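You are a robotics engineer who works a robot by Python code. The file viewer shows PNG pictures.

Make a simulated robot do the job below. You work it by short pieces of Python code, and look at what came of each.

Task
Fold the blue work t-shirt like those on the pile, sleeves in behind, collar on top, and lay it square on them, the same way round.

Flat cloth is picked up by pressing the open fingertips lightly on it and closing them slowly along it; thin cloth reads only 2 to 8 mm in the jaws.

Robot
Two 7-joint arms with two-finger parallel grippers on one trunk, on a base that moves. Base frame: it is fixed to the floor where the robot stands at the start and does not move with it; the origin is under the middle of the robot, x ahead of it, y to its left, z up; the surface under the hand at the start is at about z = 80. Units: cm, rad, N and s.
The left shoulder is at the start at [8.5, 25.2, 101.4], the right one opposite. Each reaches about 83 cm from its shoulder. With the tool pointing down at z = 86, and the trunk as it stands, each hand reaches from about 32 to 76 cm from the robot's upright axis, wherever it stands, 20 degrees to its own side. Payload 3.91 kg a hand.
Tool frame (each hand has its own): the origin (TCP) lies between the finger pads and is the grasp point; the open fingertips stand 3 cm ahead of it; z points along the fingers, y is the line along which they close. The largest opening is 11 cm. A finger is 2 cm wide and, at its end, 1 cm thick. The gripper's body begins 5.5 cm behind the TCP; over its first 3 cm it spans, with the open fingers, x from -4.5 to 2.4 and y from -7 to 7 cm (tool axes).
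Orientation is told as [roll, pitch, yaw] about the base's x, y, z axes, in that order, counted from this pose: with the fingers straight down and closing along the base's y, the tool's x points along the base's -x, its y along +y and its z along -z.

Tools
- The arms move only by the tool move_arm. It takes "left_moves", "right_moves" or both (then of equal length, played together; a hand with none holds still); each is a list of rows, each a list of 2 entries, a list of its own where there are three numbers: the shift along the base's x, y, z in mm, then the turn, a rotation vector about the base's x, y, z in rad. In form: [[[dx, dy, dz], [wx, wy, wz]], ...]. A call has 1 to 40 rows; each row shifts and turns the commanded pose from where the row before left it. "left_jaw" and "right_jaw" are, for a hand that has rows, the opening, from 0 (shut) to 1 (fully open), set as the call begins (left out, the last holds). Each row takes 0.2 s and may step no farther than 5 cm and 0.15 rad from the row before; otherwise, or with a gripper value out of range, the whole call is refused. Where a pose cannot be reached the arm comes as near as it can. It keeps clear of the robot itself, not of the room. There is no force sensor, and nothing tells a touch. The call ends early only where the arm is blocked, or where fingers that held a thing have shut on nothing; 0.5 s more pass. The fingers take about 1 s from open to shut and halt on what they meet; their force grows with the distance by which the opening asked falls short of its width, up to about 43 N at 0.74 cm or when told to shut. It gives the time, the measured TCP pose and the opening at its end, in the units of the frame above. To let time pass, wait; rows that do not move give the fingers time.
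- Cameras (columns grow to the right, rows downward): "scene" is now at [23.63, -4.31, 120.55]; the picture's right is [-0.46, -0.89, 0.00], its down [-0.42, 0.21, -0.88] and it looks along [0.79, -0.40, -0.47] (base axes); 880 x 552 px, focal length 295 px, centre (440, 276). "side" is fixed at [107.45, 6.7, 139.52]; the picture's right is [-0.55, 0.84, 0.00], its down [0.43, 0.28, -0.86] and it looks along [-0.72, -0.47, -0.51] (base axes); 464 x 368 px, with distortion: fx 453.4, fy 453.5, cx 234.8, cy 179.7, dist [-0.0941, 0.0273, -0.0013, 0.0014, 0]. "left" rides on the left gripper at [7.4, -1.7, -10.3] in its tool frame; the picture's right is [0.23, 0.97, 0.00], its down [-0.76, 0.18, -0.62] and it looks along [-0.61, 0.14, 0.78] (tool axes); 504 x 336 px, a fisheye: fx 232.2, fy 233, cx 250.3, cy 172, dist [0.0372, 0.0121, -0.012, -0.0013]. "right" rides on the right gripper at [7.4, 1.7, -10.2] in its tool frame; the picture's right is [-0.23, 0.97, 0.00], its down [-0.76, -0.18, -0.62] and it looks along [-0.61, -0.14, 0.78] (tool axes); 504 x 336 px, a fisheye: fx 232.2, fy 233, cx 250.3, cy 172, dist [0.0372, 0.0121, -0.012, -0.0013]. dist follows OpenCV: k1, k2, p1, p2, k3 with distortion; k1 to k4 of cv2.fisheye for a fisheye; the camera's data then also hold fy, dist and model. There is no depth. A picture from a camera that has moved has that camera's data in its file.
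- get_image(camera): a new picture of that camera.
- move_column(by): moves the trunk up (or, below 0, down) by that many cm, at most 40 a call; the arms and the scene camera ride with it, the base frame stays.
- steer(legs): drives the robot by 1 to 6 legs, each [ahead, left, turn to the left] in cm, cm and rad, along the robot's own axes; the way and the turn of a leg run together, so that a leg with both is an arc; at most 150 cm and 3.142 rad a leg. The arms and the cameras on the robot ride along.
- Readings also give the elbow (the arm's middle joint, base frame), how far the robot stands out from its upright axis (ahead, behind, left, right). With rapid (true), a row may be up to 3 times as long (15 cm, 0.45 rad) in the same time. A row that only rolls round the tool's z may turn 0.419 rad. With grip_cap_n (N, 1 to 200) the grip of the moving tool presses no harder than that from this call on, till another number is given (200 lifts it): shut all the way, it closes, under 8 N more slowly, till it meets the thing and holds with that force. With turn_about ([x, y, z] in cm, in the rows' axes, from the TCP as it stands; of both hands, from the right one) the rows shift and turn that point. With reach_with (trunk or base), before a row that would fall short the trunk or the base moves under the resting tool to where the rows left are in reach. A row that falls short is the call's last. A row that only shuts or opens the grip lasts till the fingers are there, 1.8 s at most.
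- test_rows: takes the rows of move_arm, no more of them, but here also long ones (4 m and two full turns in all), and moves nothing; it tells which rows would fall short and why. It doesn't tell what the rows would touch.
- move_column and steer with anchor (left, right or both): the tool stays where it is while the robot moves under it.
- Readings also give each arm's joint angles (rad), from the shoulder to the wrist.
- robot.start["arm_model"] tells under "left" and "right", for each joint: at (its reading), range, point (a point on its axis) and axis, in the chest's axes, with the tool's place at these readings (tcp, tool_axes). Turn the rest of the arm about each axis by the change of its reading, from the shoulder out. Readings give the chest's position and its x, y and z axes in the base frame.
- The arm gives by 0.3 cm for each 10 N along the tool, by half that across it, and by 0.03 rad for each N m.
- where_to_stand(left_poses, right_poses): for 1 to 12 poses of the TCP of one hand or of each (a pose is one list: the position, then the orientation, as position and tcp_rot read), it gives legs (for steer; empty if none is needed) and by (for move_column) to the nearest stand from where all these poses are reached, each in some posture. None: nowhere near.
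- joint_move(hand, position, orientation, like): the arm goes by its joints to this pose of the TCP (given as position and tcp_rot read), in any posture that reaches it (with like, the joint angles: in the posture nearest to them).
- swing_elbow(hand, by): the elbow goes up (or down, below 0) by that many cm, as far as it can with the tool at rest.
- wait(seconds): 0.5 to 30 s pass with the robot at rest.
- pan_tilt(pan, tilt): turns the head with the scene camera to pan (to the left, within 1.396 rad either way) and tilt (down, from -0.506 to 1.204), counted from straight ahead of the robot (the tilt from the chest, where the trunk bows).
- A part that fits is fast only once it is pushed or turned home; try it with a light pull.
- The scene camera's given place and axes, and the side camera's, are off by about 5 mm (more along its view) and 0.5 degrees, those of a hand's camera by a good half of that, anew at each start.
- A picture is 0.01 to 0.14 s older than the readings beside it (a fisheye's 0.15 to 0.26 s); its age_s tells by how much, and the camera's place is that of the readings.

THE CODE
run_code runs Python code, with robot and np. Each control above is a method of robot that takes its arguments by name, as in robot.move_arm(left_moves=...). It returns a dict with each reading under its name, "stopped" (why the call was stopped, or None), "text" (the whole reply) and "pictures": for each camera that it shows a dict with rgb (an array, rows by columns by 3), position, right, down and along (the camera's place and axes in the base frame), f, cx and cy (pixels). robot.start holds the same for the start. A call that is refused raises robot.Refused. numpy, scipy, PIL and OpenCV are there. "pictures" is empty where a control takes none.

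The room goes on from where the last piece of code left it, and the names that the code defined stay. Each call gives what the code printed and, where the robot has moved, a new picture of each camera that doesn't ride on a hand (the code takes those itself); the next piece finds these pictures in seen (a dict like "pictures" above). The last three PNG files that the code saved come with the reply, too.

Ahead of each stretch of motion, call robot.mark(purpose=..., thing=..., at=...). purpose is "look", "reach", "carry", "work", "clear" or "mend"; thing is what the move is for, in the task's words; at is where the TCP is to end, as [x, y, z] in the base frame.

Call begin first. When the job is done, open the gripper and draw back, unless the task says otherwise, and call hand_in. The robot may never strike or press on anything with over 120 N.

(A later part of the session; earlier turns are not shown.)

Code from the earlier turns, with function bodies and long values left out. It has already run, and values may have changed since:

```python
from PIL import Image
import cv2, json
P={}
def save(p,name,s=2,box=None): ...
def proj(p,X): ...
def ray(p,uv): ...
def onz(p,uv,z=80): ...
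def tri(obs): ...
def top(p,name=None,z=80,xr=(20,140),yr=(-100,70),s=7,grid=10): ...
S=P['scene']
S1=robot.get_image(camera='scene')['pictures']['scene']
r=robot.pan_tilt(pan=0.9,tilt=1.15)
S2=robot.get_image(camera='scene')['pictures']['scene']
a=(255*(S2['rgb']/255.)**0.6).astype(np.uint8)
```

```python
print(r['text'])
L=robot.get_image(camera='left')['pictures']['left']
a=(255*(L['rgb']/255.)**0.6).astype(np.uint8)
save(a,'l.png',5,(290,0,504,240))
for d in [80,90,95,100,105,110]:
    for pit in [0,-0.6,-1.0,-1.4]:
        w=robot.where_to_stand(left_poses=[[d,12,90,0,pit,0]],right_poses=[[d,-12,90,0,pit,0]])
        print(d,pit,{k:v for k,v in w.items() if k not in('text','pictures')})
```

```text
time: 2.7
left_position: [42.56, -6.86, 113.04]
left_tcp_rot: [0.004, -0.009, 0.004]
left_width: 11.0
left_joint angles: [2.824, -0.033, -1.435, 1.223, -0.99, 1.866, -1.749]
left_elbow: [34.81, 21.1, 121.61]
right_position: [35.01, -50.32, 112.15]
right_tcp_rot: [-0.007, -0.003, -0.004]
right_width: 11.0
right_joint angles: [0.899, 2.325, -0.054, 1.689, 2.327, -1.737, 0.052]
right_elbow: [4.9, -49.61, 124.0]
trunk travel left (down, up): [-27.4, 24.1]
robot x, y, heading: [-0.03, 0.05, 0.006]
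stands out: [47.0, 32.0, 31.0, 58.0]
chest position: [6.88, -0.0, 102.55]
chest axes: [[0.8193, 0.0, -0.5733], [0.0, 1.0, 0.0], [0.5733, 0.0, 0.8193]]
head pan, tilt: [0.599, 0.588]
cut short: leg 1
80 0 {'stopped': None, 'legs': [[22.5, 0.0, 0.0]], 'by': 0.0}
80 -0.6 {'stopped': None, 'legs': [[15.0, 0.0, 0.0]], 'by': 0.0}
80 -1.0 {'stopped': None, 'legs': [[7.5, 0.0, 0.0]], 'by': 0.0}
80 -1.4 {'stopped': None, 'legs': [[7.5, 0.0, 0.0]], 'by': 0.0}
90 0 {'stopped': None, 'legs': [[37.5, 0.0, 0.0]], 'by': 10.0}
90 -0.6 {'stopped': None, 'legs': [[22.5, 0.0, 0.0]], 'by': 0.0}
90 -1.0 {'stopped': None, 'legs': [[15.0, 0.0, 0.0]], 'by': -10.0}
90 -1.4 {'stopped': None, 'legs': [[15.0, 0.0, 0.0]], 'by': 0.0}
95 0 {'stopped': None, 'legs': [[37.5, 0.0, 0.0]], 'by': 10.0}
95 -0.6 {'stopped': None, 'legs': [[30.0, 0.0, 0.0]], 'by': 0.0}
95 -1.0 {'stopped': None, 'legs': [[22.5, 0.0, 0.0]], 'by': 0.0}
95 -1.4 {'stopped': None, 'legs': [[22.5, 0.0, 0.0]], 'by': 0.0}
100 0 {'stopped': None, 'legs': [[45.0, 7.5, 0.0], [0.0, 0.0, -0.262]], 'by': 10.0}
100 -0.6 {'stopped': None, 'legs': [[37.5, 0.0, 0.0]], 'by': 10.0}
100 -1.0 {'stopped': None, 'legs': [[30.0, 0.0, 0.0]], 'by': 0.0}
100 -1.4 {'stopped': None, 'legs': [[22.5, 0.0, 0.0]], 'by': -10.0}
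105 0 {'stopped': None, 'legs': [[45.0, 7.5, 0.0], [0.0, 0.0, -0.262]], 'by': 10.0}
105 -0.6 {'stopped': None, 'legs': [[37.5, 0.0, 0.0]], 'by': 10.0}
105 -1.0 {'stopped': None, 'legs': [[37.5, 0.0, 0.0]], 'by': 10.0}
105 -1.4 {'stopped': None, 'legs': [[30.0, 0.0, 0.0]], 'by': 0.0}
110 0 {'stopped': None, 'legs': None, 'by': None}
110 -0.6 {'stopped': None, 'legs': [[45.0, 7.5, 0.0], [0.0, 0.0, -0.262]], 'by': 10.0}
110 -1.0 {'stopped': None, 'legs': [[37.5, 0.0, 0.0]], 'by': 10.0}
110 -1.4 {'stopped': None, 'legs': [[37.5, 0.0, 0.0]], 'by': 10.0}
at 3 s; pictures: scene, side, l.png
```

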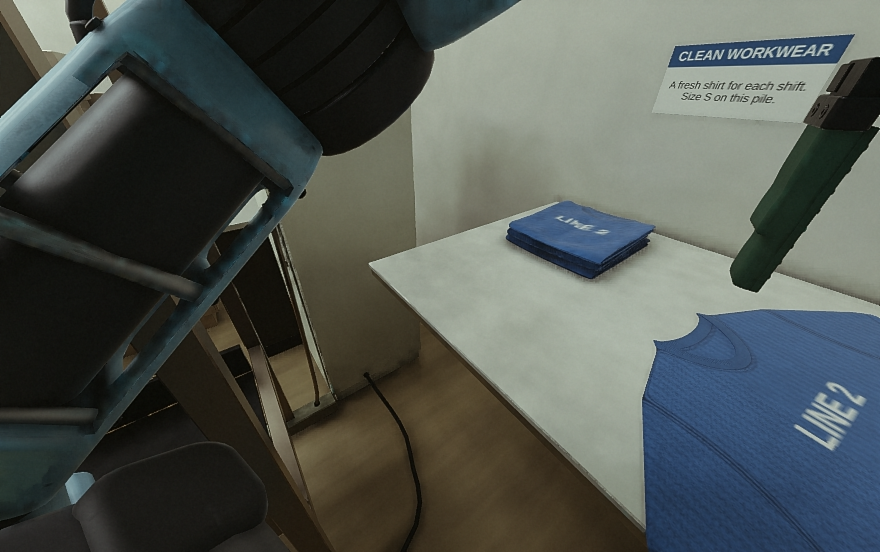

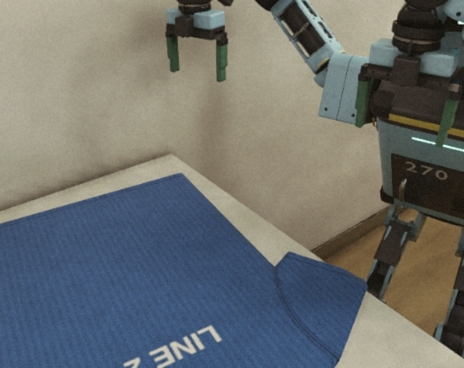

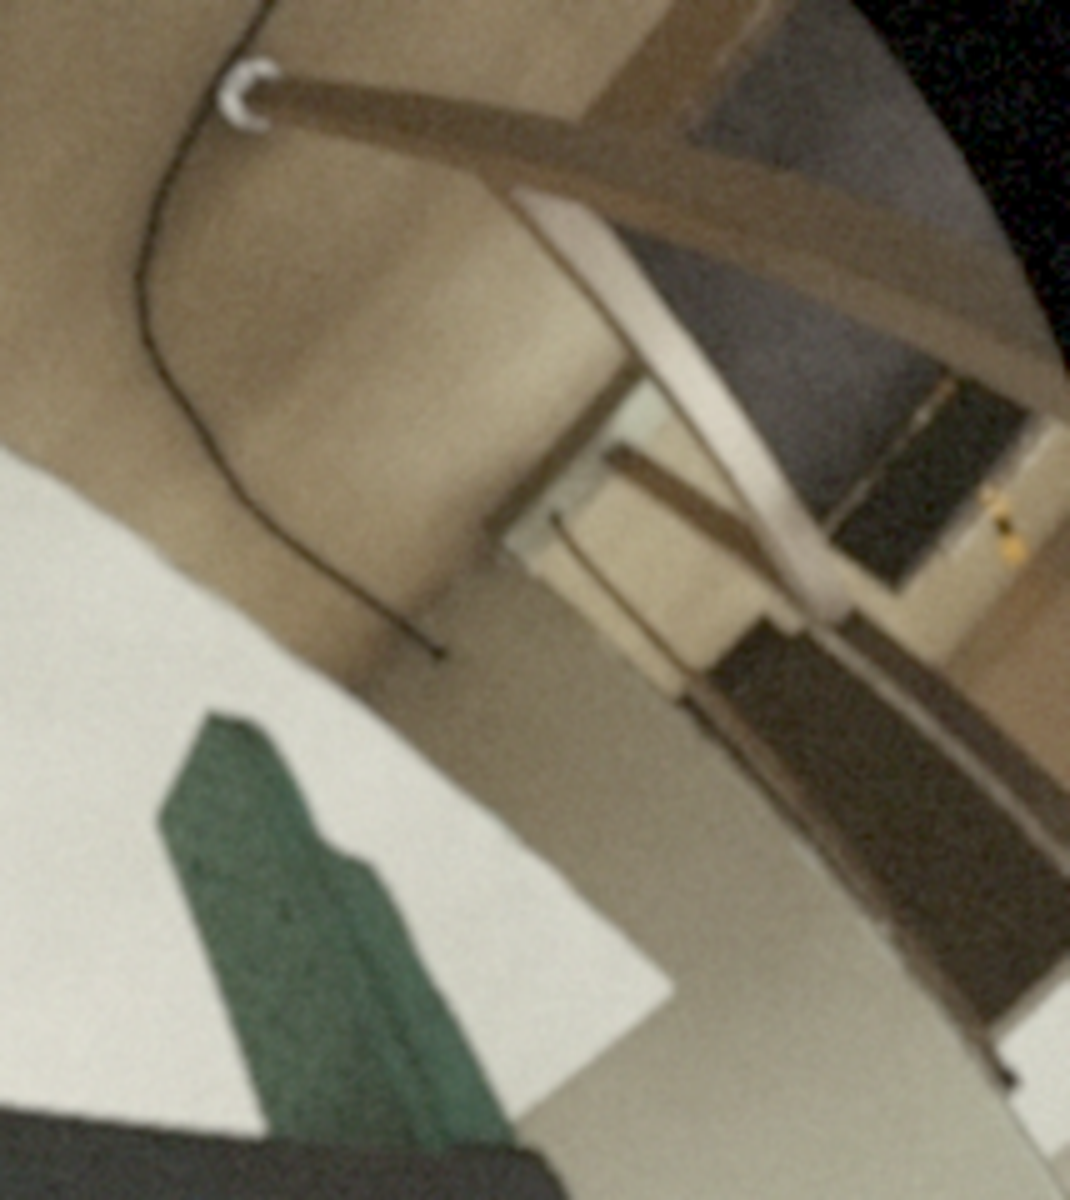

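```python
acc=np.mean([robot.get_image(camera='side')['pictures']['side']['rgb'].astype(float) for i in range(4)],0)
D=P['side']
a=(255*(acc/255.)**0.6).astype(np.uint8)
a=cv2.resize(a,None,fx=4,fy=4,interpolation=cv2.INTER_CUBIC)
for z in range(30,120,10):
    for y,c in((0,(255,0,0)),(-10,(0,255,0))):
        for x in range(-30,40,10):
            uv=proj(D,[x,y,z])*4+1.5
            cv2.circle(a,(int(uv[0]),int(uv[1])),3,c,-1)
            if y==0 or x==0: cv2.putText(a,f"{x},{z}",(int(uv[0])+3,int(uv[1])),0,0.4,c,1)
Image.fromarray(a[:,1100:]).save('side.png')
print(robot.start['text'])
```

```text
time: 0.0
left_position: [42.56, -6.86, 113.04]
left_tcp_rot: [0.004, -0.009, 0.004]
left_width: 11.0
left_joint angles: [2.824, -0.033, -1.435, 1.223, -0.99, 1.866, -1.749]
left_elbow: [34.81, 21.1, 121.61]
right_position: [35.01, -50.32, 112.15]
right_tcp_rot: [-0.007, -0.003, -0.004]
right_width: 11.0
right_joint angles: [0.899, 2.325, -0.054, 1.689, 2.327, -1.737, 0.054]
right_elbow: [4.9, -49.61, 124.0]
trunk travel left (down, up): [-27.4, 24.1]
robot x, y, heading: [-0.03, 0.05, 0.006]
stands out: [47.0, 32.0, 31.0, 58.0]
chest position: [6.88, -0.0, 102.55]
chest axes: [[0.8193, 0.0, -0.5733], [0.0, 1.0, 0.0], [0.5733, 0.0, 0.8193]]
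head pan, tilt: [-0.473, 0.489]
at 3 s; pictures: side.png
```

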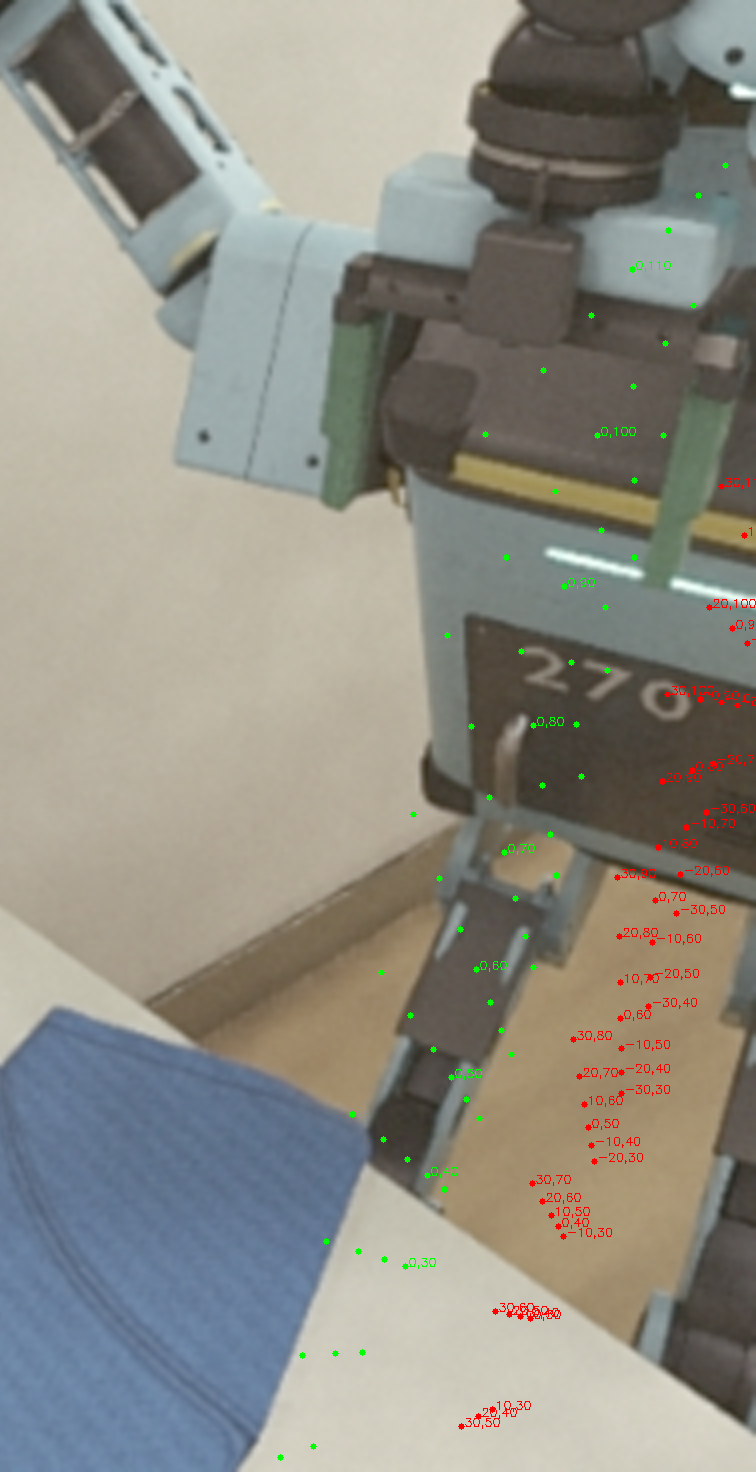

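```python
from scipy.spatial.transform import Rotation as Rot
from scipy.optimize import least_squares
AM=robot.start['arm_model']
R0=np.diag([-1.,1,-1])
def Rtool(rpy): return Rot.from_euler('xyz',rpy).as_matrix()@R0
def rpy_of(R): return Rot.from_matrix(R@R0.T).as_euler('xyz')
def fk(h,q):
    m=AM[h]; R=np.eye(3); t=np.zeros(3); pts=[]; axs=[]
    for i in range(7):
        a=np.array(m['axis'][i]); a=a/np.linalg.norm(a); p=np.array(m['point'][i])
        pts.append(R@p+t); axs.append(R@a)
        Ri=Rot.from_rotvec(a*(q[i]-m['at'][i])).as_matrix()
        t=R@(p-Ri@p)+t; R=R@Ri
    return R@np.array(m['tcp'])+t, R@np.array(m['tool_axes']).T, np.array(pts), np.array(axs)
st=robot.start
C=np.array(st['chest axes']).T; cp=np.array(st['chest position'])
for h in('left','right'):
    p,R,pts,_=fk(h,st[h+'_joint angles']); print(cp+C@p, rpy_of(C@R)); print(np.round(cp+pts@C.T,1))
    p,R,pts,ax=fk(h,np.zeros(7)); print('zero',np.round(pts,1),np.round(ax,2),p.round(1),R.round(2))
save(P['scene'],'a.png',4,(310,240,620,430)); save(S1,'b.png',4,(600,300,880,552)); save(P['side'],'c.png',3)
```

```text
[ 42.6196338   -6.80117993 113.03694154] [ 0.00495644 -0.0081966   0.00476302]
[[  8.5  18.2 101.4]
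 [  8.5  25.2 101.4]
 [ 16.5  24.9 107.4]
 [ 34.8  21.1 121.6]
 [ 38.9  12.8 126. ]
 [ 42.5  -6.9 132. ]
 [ 42.5  -6.9 126.5]]
zero [[  2.   18.2   0. ]
 [  2.   25.2   0. ]
 [  2.   25.2 -10. ]
 [  5.   25.2 -33.3]
 [  2.   25.2 -43.1]
 [  2.   25.2 -64. ]
 [  2.   25.2 -69.5]] [[ 0. -1.  0.]
 [ 1.  0.  0.]
 [-0.  0.  1.]
 [-0. -1.  0.]
 [-0.  0.  1.]
 [-0. -1.  0.]
 [ 0.  0.  1.]] [  2.   25.2 -83. ] [[-1.  0. -0.]
 [ 0.  1. -0.]
 [-0. -0. -1.]]
[ 34.99177114 -50.34387686 112.16126712] [-0.0058896  -0.00199242 -0.00494697]
[[  8.5 -18.2 101.4]
 [  8.5 -25.2 101.4]
 [  6.6 -32.5 108. ]
 [  4.9 -49.6 124. ]
 [ 14.4 -51.3 127.7]
 [ 35.  -50.2 131.2]
 [ 35.  -50.3 125.7]]
zero [[  2.  -18.2   0. ]
 [  2.  -25.2   0. ]
 [  2.  -25.2 -10. ]
 [  5.  -25.2 -33.3]
 [  2.  -25.2 -43.1]
 [  2.  -25.2 -64. ]
 [  2.  -25.2 -69.5]] [[ 0. -1.  0.]
 [-1.  0.  0.]
 [-0. -0. -1.]
 [-0. -1.  0.]
 [ 0.  0. -1.]
 [-0. -1. -0.]
 [ 0.  0. -1.]] [  2.  -25.2 -83. ] [[-1.  0.  0.]
 [ 0.  1.  0.]
 [-0.  0. -1.]]
at 3 s; pictures: a.png, b.png, c.png
```

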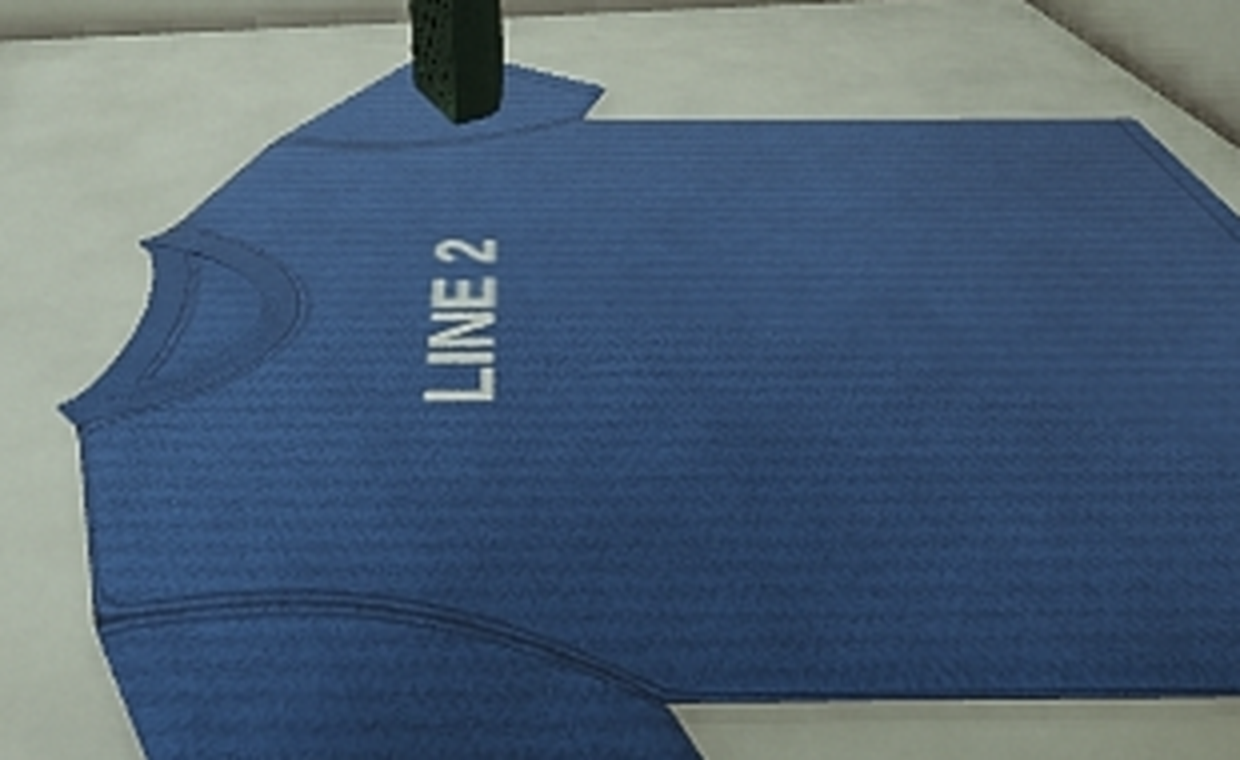

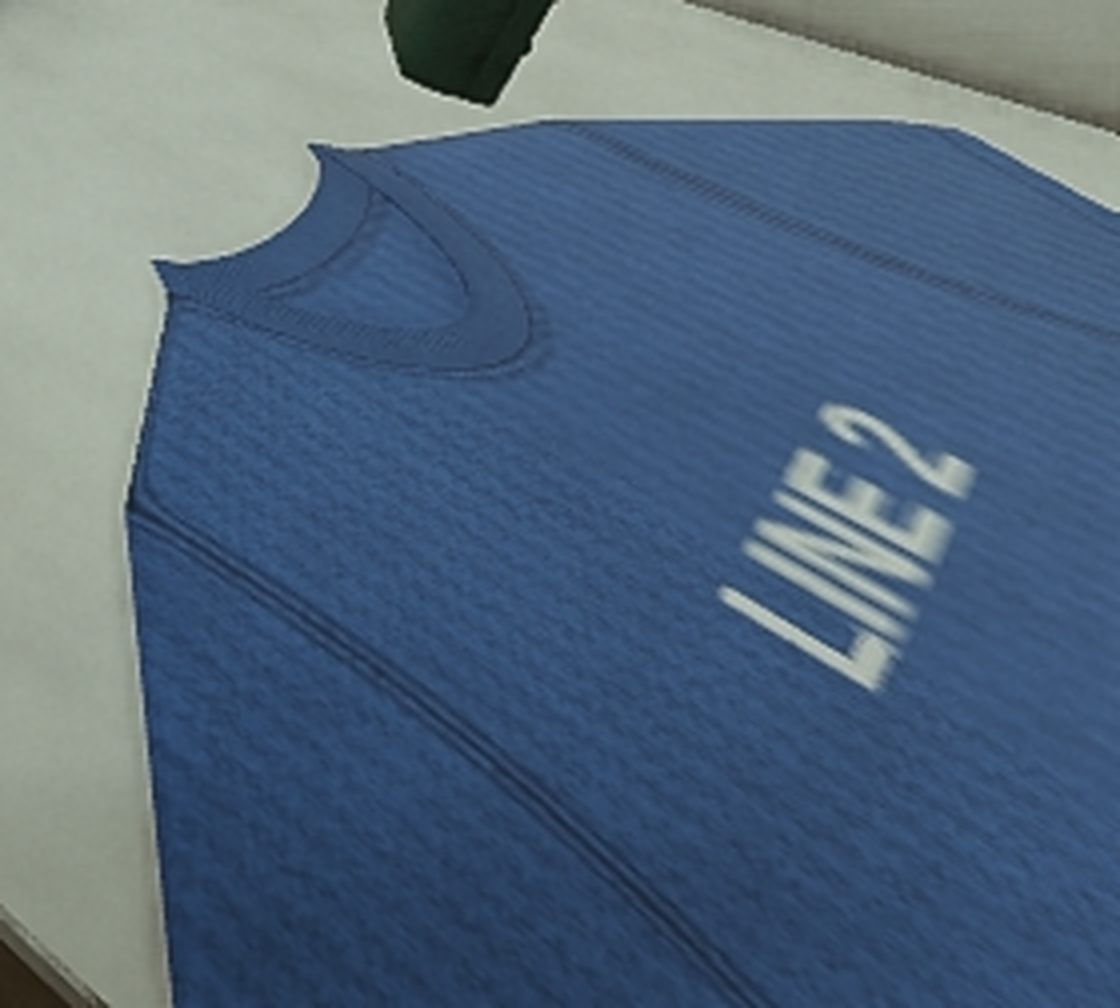

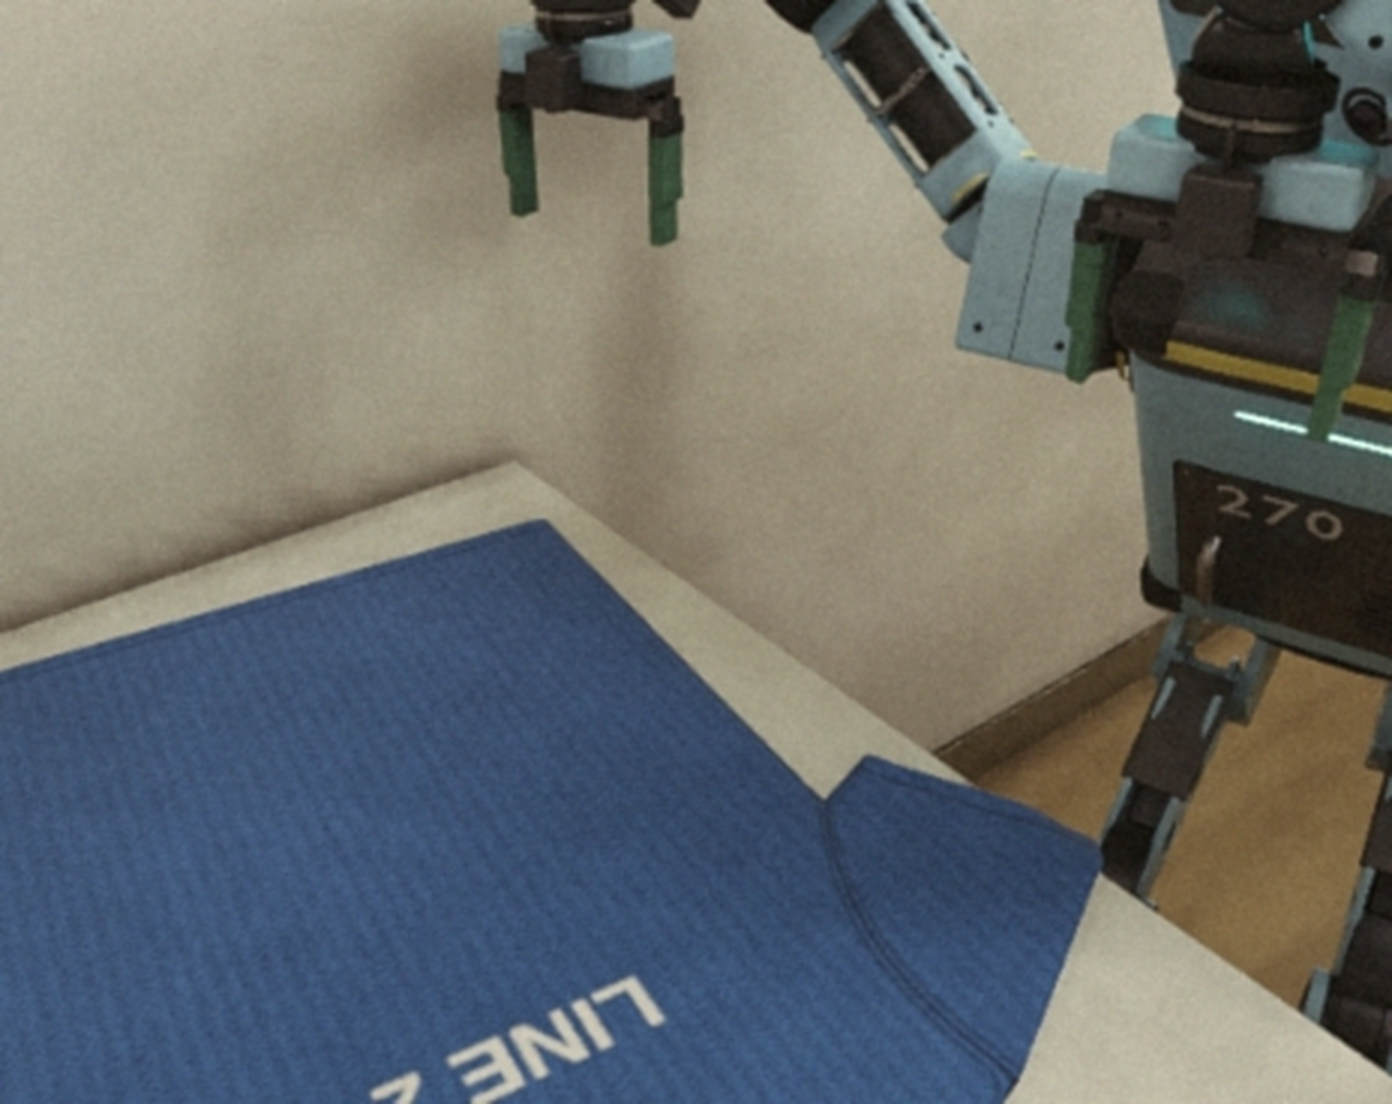

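```python
def show(r,keys=('time','stopped','left_position','left_tcp_rot','left_width','left_elbow','left_joint angles','right_position','right_tcp_rot','right_width','right_elbow','right_joint angles','robot x, y, heading','stands out','chest position','chest axes','trunk travel left (down, up)')):
    global st
    st=r
    for k in keys: print(k,r.get(k))
    t=r['text'].split('\n'); print([l for l in t if not any(l.startswith(k) for k in list(keys)+['head pan'])])
robot.mark(purpose="reach",thing="blue work t-shirt",at=[42.6,-6.9,123])
r=robot.move_column(by=10); show(r)
```

```text
time 4.5
stopped None
left_position [42.6, -6.82, 122.93]
left_tcp_rot [0.002, -0.007, 0.004]
left_width 11.0
left_elbow [35.11, 19.7, 128.0]
left_joint angles [2.594, -0.08, -1.248, 1.148, -1.183, 2.004, -1.74]
right_position [35.03, -50.32, 122.08]
right_tcp_rot [-0.005, -0.005, -0.005]
right_width 11.0
right_elbow [6.58, -53.21, 129.18]
right_joint angles [0.688, 2.122, 0.236, 1.637, 2.173, -1.908, 0.194]
robot x, y, heading [-0.02, 0.05, 0.006]
stands out [47.0, 30.0, 31.0, 60.0]
chest position [5.2, -0.02, 111.94]
chest axes [[0.8741, 0.0, -0.4858], [0.0, 1.0, 0.0], [0.4858, 0.0, 0.8741]]
trunk travel left (down, up) [-37.4, 14.1]
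[]
at 4 s; pictures: scene, side
```

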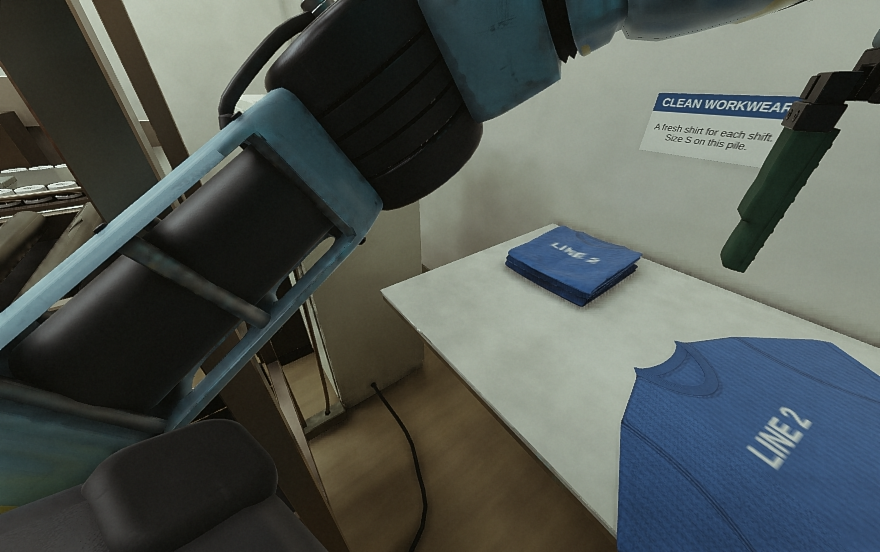

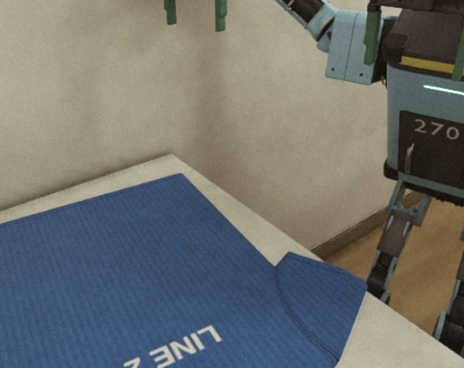

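```python
def pic(c): return robot.get_image(camera=c)['pictures'][c]
S3=pic('scene'); L3=pic('left'); R3=pic('right')
def overlay(p,lines,name,s=2,g=0.6,box=None):
    a=(255*(p['rgb']/255.)**g).astype(np.uint8)
    a=cv2.resize(a,None,fx=s,fy=s,interpolation=cv2.INTER_CUBIC)
    for ln in lines:
        ln=np.array(ln,float)
        if ln.ndim==1: ln=ln[None]
        pts=np.concatenate([np.linspace(ln[i],ln[i+1],30) for i in range(len(ln)-1)]) if len(ln)>1 else ln
        uv=proj(p,pts)*s
        for q in uv:
            if abs(q).max()<5000: cv2.circle(a,(int(q[0]),int(q[1])),1 if len(ln)>1 else 4,(255,0,0),-1)
    if box: a=a[int(box[1]*s):int(box[3]*s),int(box[0]*s):int(box[2]*s)]
    Image.fromarray(a).save(name)
overlay(S3,[[[26,36,0],[26,36,170]]],'a.png'); overlay(L3,[[[26,36,0],[26,36,170]]],'b.png',3)
def rows_to(p0,R0_,p1,R1,n=None,vmax=4.0,wmax=0.12,ease=True):
    dp=np.array(p1,float)-np.array(p0,float); w=Rot.from_matrix(R1@R0_.T).as_rotvec()
    if n is None: n=int(max(1,np.ceil(max(np.linalg.norm(dp)/vmax,np.linalg.norm(w)/wmax))))
    return [[(dp*10/n).tolist(),(w/n).tolist()] for i in range(n)]
def cur(h): return np.array(st[h+'_position'],float),Rtool(st[h+'_tcp_rot'])
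lm=rows_to(*cur('left'),[58,8,112],Rtool([0,0,1.0]),n=10); rm=rows_to(*cur('right'),[58,-30,110],Rtool([0,0,-1.0]),n=10)
print(robot.test_rows(left_moves=lm,right_moves=rm)['text'])
```

```text
every row is in reach
at 4 s; pictures: scene, side, a.png, b.png
```

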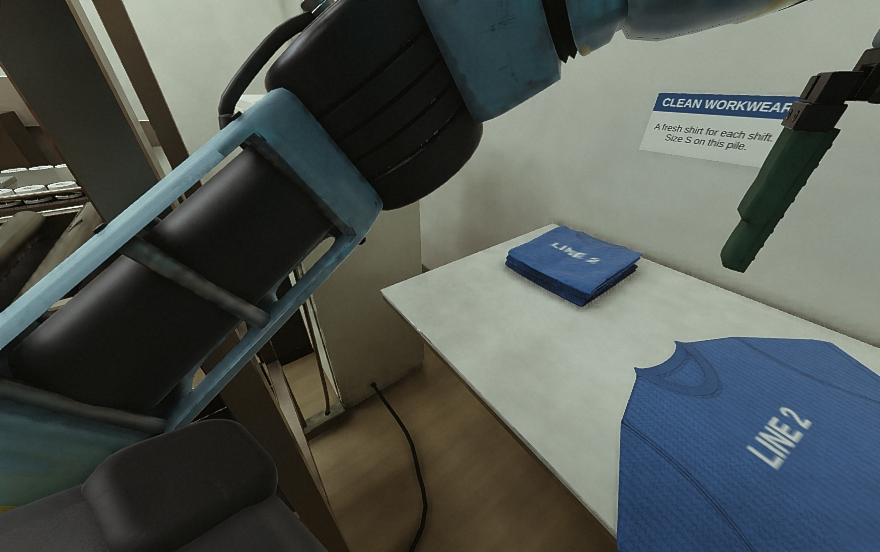

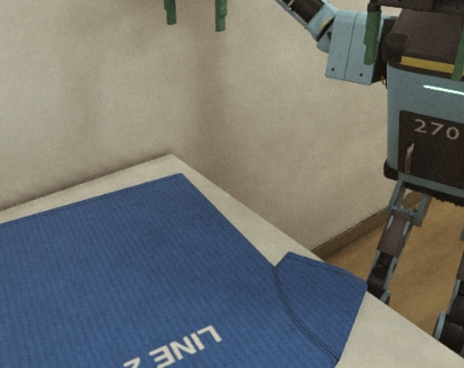

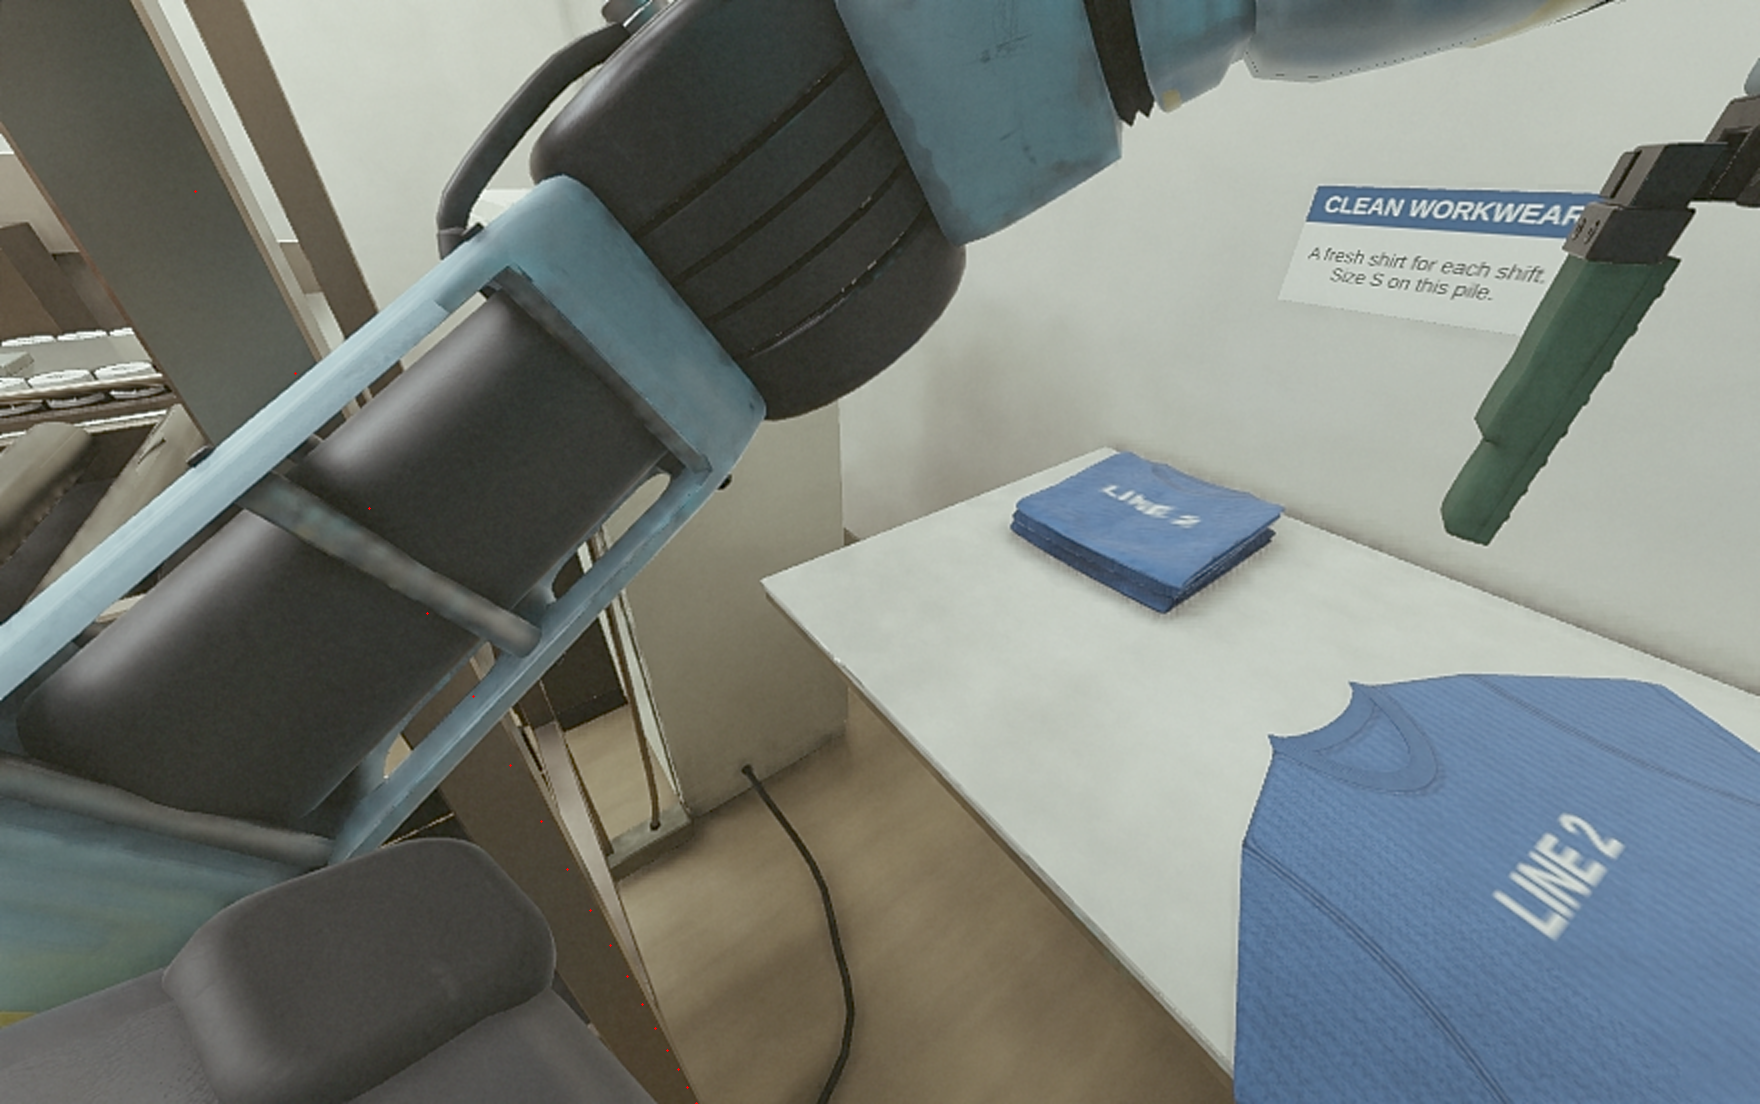

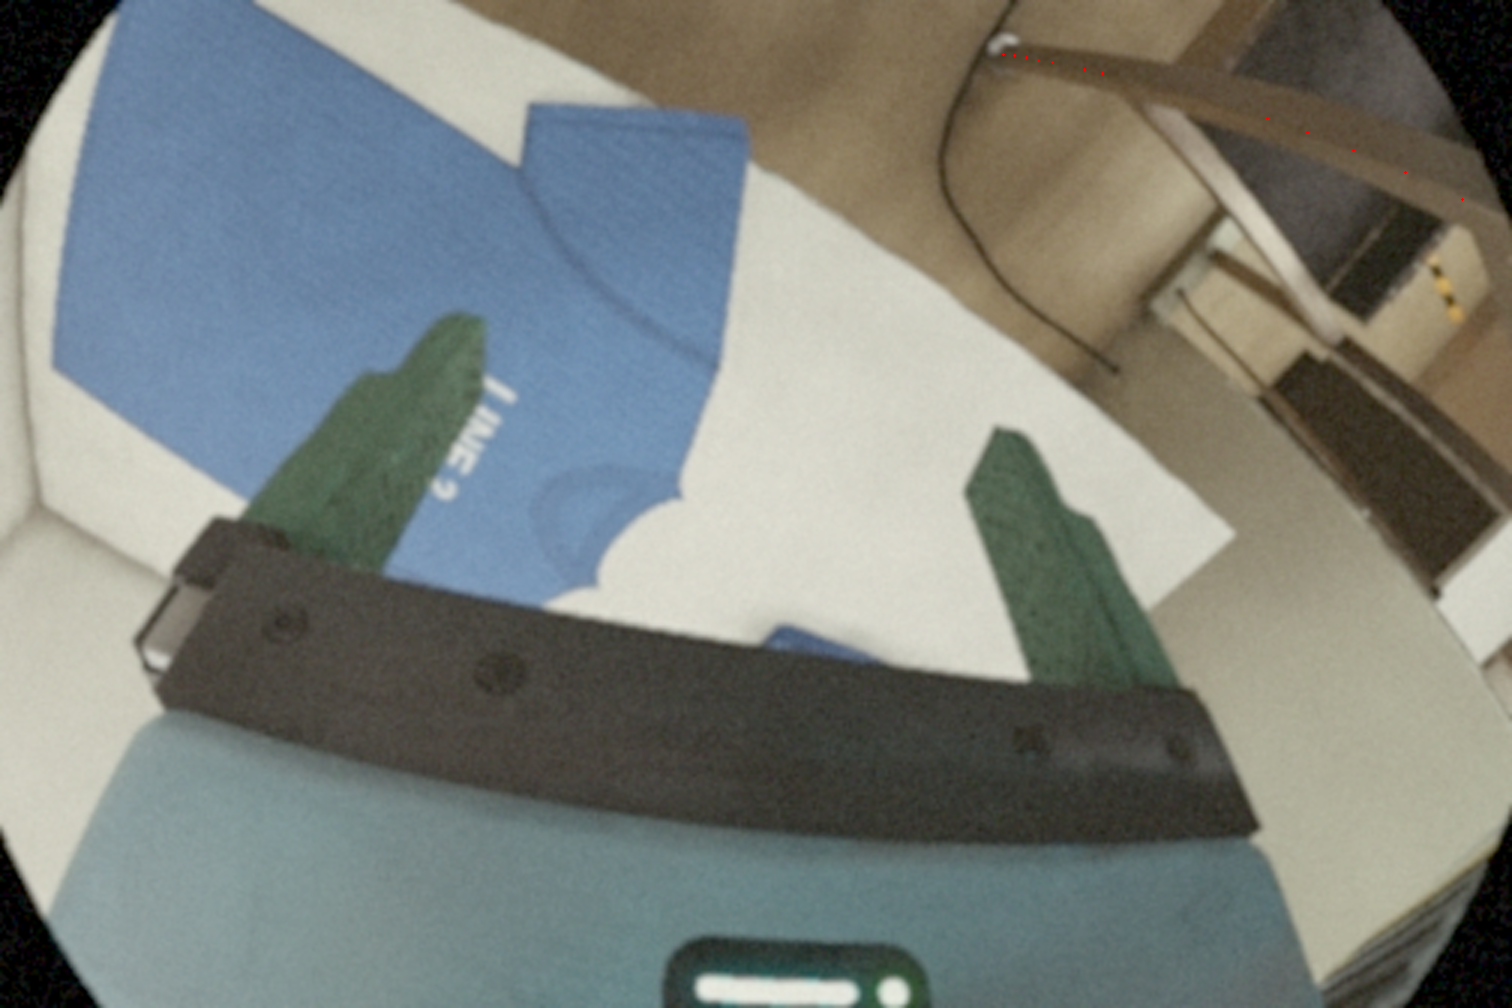

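```python
TH=-0.325
def T2B(u,v,z=None):
    x=u*np.cos(TH)-v*np.sin(TH); y=u*np.sin(TH)+v*np.cos(TH)
    return np.array([x,y]) if z is None else np.array([x,y,z])
def B2T(p):
    p=np.asarray(p,float); q=p.copy()
    q[...,0]=p[...,0]*np.cos(TH)+p[...,1]*np.sin(TH); q[...,1]=-p[...,0]*np.sin(TH)+p[...,1]*np.cos(TH); return q
def leg_to(u,v,th):
    x,y,h=st['robot x, y, heading']; d=T2B(u,v)-[x,y]; t=TH+th-h
    d=np.array([[np.cos(h),np.sin(h)],[-np.sin(h),np.cos(h)]])@d
    if abs(t)>1e-4:
        V=np.array([[np.sin(t),-(1-np.cos(t))],[1-np.cos(t),np.sin(t)]])/t; d=np.linalg.solve(V,d)
    return [float(d[0]),float(d[1]),float(t)]
def rep(r):
    global st
    st=r
    x,y,h=r['robot x, y, heading']
    print('t',r['time'],'stopped',r['stopped'],'| robot uv',B2T([x,y]).round(1),'th',round(h-TH,3),'chest z',r['chest position'][2],'out',r['stands out'])
    for hh in('left','right'):
        Rz=Rot.from_euler('z',-TH).as_matrix()
        print(hh,'uvz',B2T(r[hh+'_position']).round(2),'rpyT',rpy_of(Rz@Rtool(r[hh+'_tcp_rot'])).round(3),'w',r[hh+'_width'],'elbow',B2T(r[hh+'_elbow']).round(1),'q',np.round(r[hh+'_joint angles'],2))
    known=('time','left_','right_','robot x','stands','chest','trunk','head pan')
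    ex=[l for l in r['text'].split('\n') if not l.startswith(known)]
    if ex: print(ex)
robot.mark(purpose="reach",thing="blue work t-shirt",at=[56,-30,112])
rm=rows_to(*cur('right'),[56,-30,112],Rtool([0,0,-1.0]),n=9)
rep(robot.move_arm(right_moves=rm,right_jaw=0.4))
print(leg_to(25,-4,-0.14))
```

```text
t 7.0 stopped None | robot uv [-0.  0.] th 0.331 chest z 111.92 out [62.0, 30.0, 31.0, 51.0]
left uvz [ 42.45   7.09 123.09] rpyT [ 0.002 -0.009  0.327] w 11.0 elbow [ 27.   29.9 128.1] q [ 2.6  -0.08 -1.25  1.15 -1.18  2.   -1.74]
right uvz [ 62.61 -10.56 112.06] rpyT [ 0.    0.   -0.67] w 4.37 elbow [ 40.4 -32.  129.5] q [-0.28  2.5   0.89  1.38  2.19 -1.57  1.52]
["right joints allow a turn about the tool's z of: [1.396, -4.538]"]
[24.773609428444846, -6.4671227010345484, -0.47100000000000003]
at 7 s; pictures: scene, side
```

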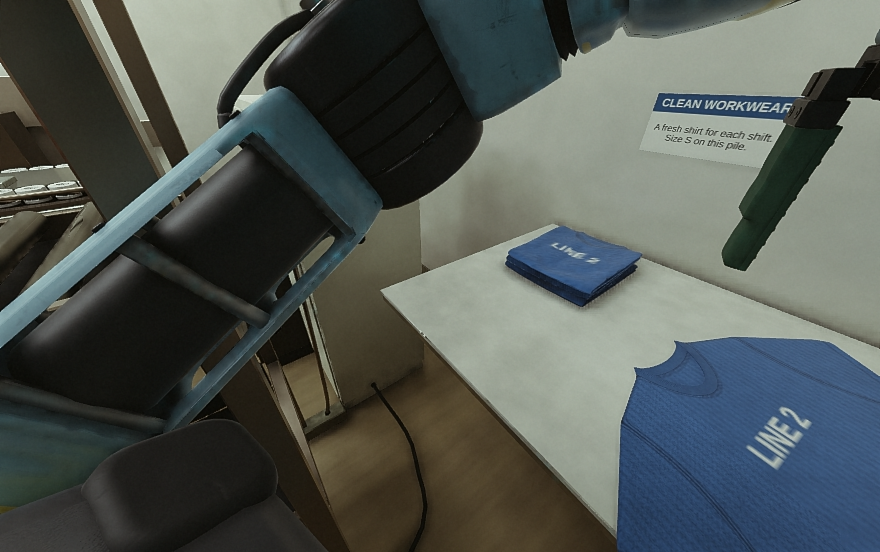

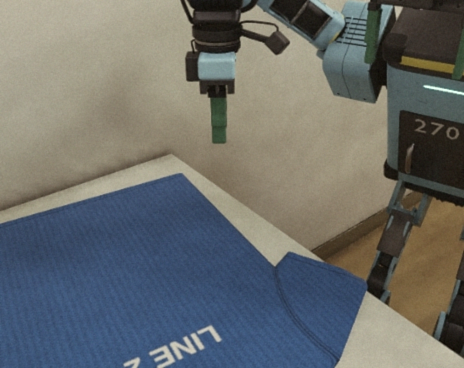

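```python
print(B2T(onz(S,[(583,476),(632,551)],0)), B2T(onz(P['right'],[(196,5),(196,20)],0)))
print(B2T(onz(S,[(834,427),(566,238.5),(290,250)],80)))
# wall corner is vertical: azimuth ray + table far edge
d=ray(S,[(567,232),(590,118),(616,5)]); print(B2T(d)[:,1]/B2T(d)[:,0], B2T(S['position']))
R4=pic('right'); save(R4,'a.png',3)
top(R4,'b.png',z=0,xr=(-40,120),yr=(-120,40),s=5)
```

```text
[[ 78.58708306 -60.03940509   0.        ]
 [ 55.75879757 -62.68857484   0.        ]] [[ 40.07330161 -64.1716492    0.        ]
 [ 47.64428055 -63.94729753   0.        ]]
[[ 43.00451065 -58.82406112  80.        ]
 [122.22610565 -60.20553891  80.        ]
 [126.01713047  41.33839173  80.        ]]
[-0.64502974 -0.64073312 -0.64735359] [ 23.76920753   3.46089198 120.55      ]
at 7 s; pictures: a.png, b.png
```

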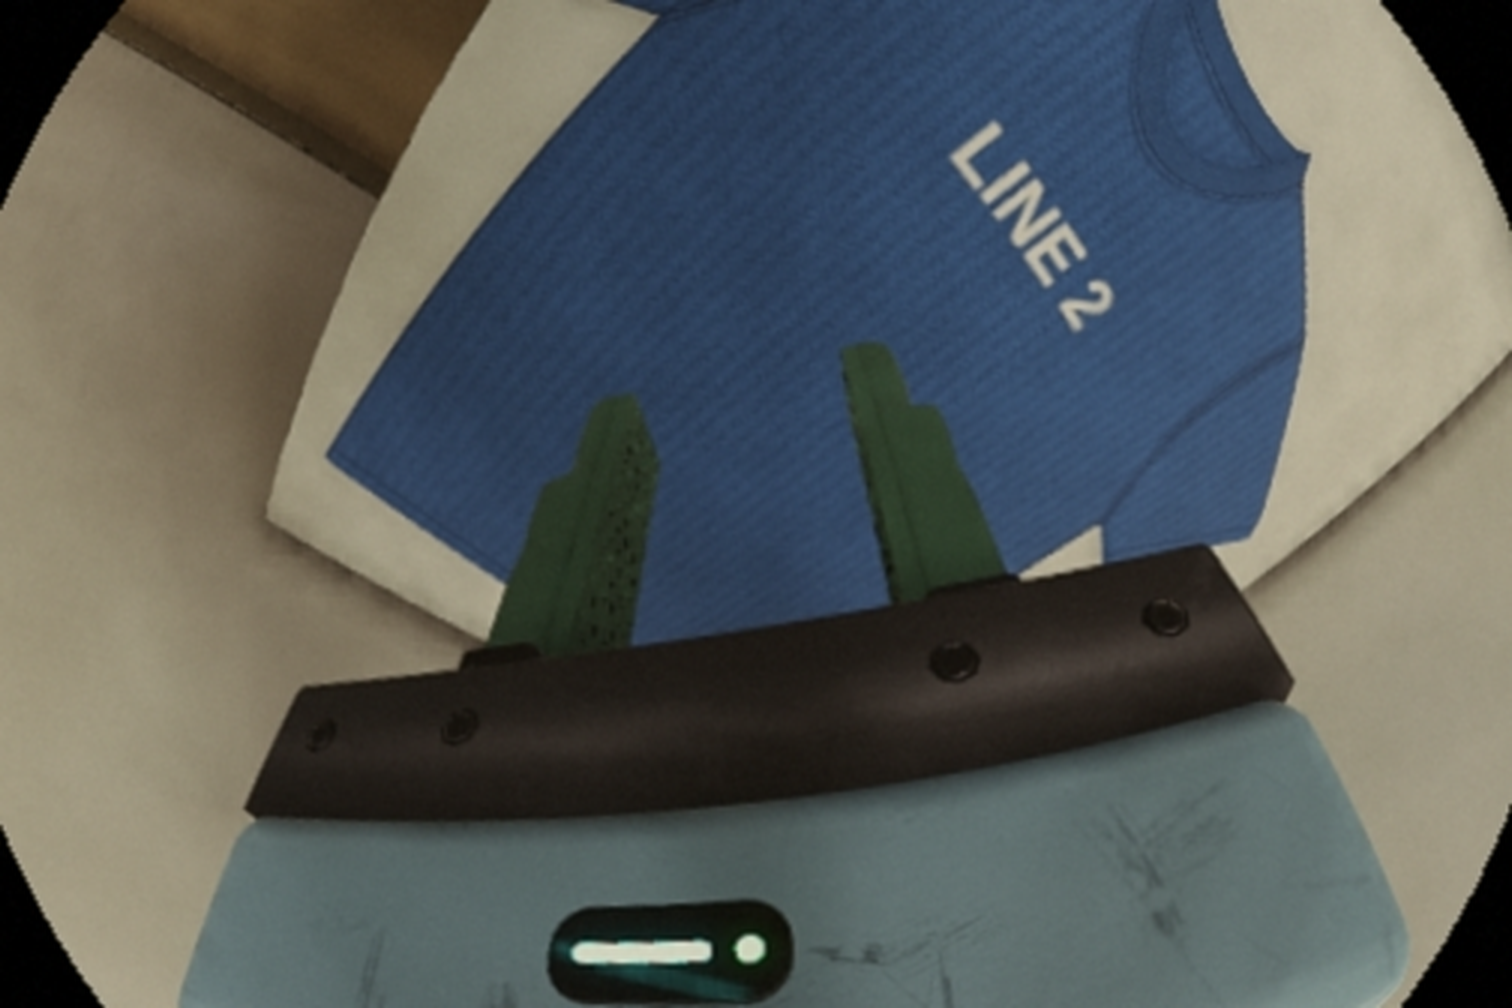

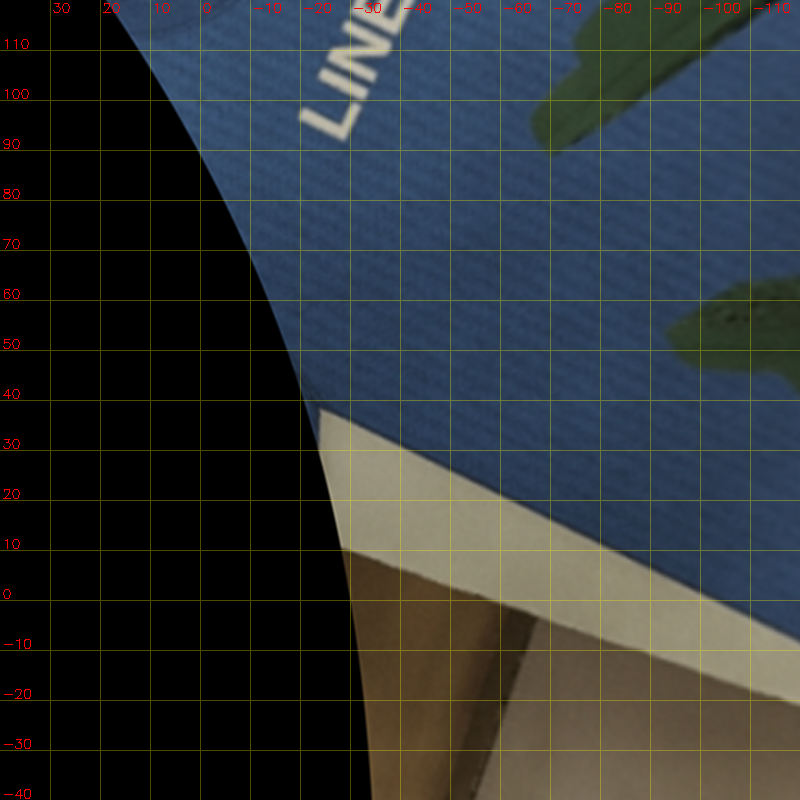

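```python
robot.mark(purpose="reach",thing="blue work t-shirt",at=T2B(80,-35,112).round(1).tolist())
rep(robot.steer(legs=[leg_to(27,0,-0.10)]))
rep(robot.pan_tilt(pan=-0.1,tilt=0.75))
S4=pic('scene'); L4=pic('left'); R5=pic('right'); D4=pic('side')
save(S4,'a.png',2); save(L4,'b.png',3); save(R5,'c.png',3)
```

```text
t 9.3 stopped None | robot uv [26.7 -0.7] th -0.118 chest z 111.9 out [62.0, 30.0, 31.0, 51.0]
left uvz [ 68.17 -12.31 123.04] rpyT [ 0.001 -0.009 -0.116] w 11.0 elbow [ 63.9  15.  128.1] q [ 2.6  -0.08 -1.25  1.15 -1.18  2.   -1.74]
right uvz [ 78.72 -36.86 111.99] rpyT [-1.000e-03  2.000e-03 -1.115e+00] w 4.37 elbow [ 49.5 -46.6 129.5] q [-0.28  2.5   0.89  1.38  2.19 -1.57  1.52]
t 10.7 stopped None | robot uv [26.8 -0.7] th -0.118 chest z 111.9 out [62.0, 30.0, 31.0, 51.0]
left uvz [ 68.16 -12.29 123.07] rpyT [ 0.001 -0.009 -0.116] w 11.0 elbow [ 63.9  15.  128.1] q [ 2.6  -0.08 -1.25  1.15 -1.18  2.   -1.74]
right uvz [ 78.71 -36.85 112.02] rpyT [-1.000e-03  2.000e-03 -1.115e+00] w 4.37 elbow [ 49.5 -46.6 129.5] q [-0.28  2.5   0.89  1.38  2.19 -1.57  1.52]
at 11 s; pictures: scene, side, a.png, b.png, c.png
```

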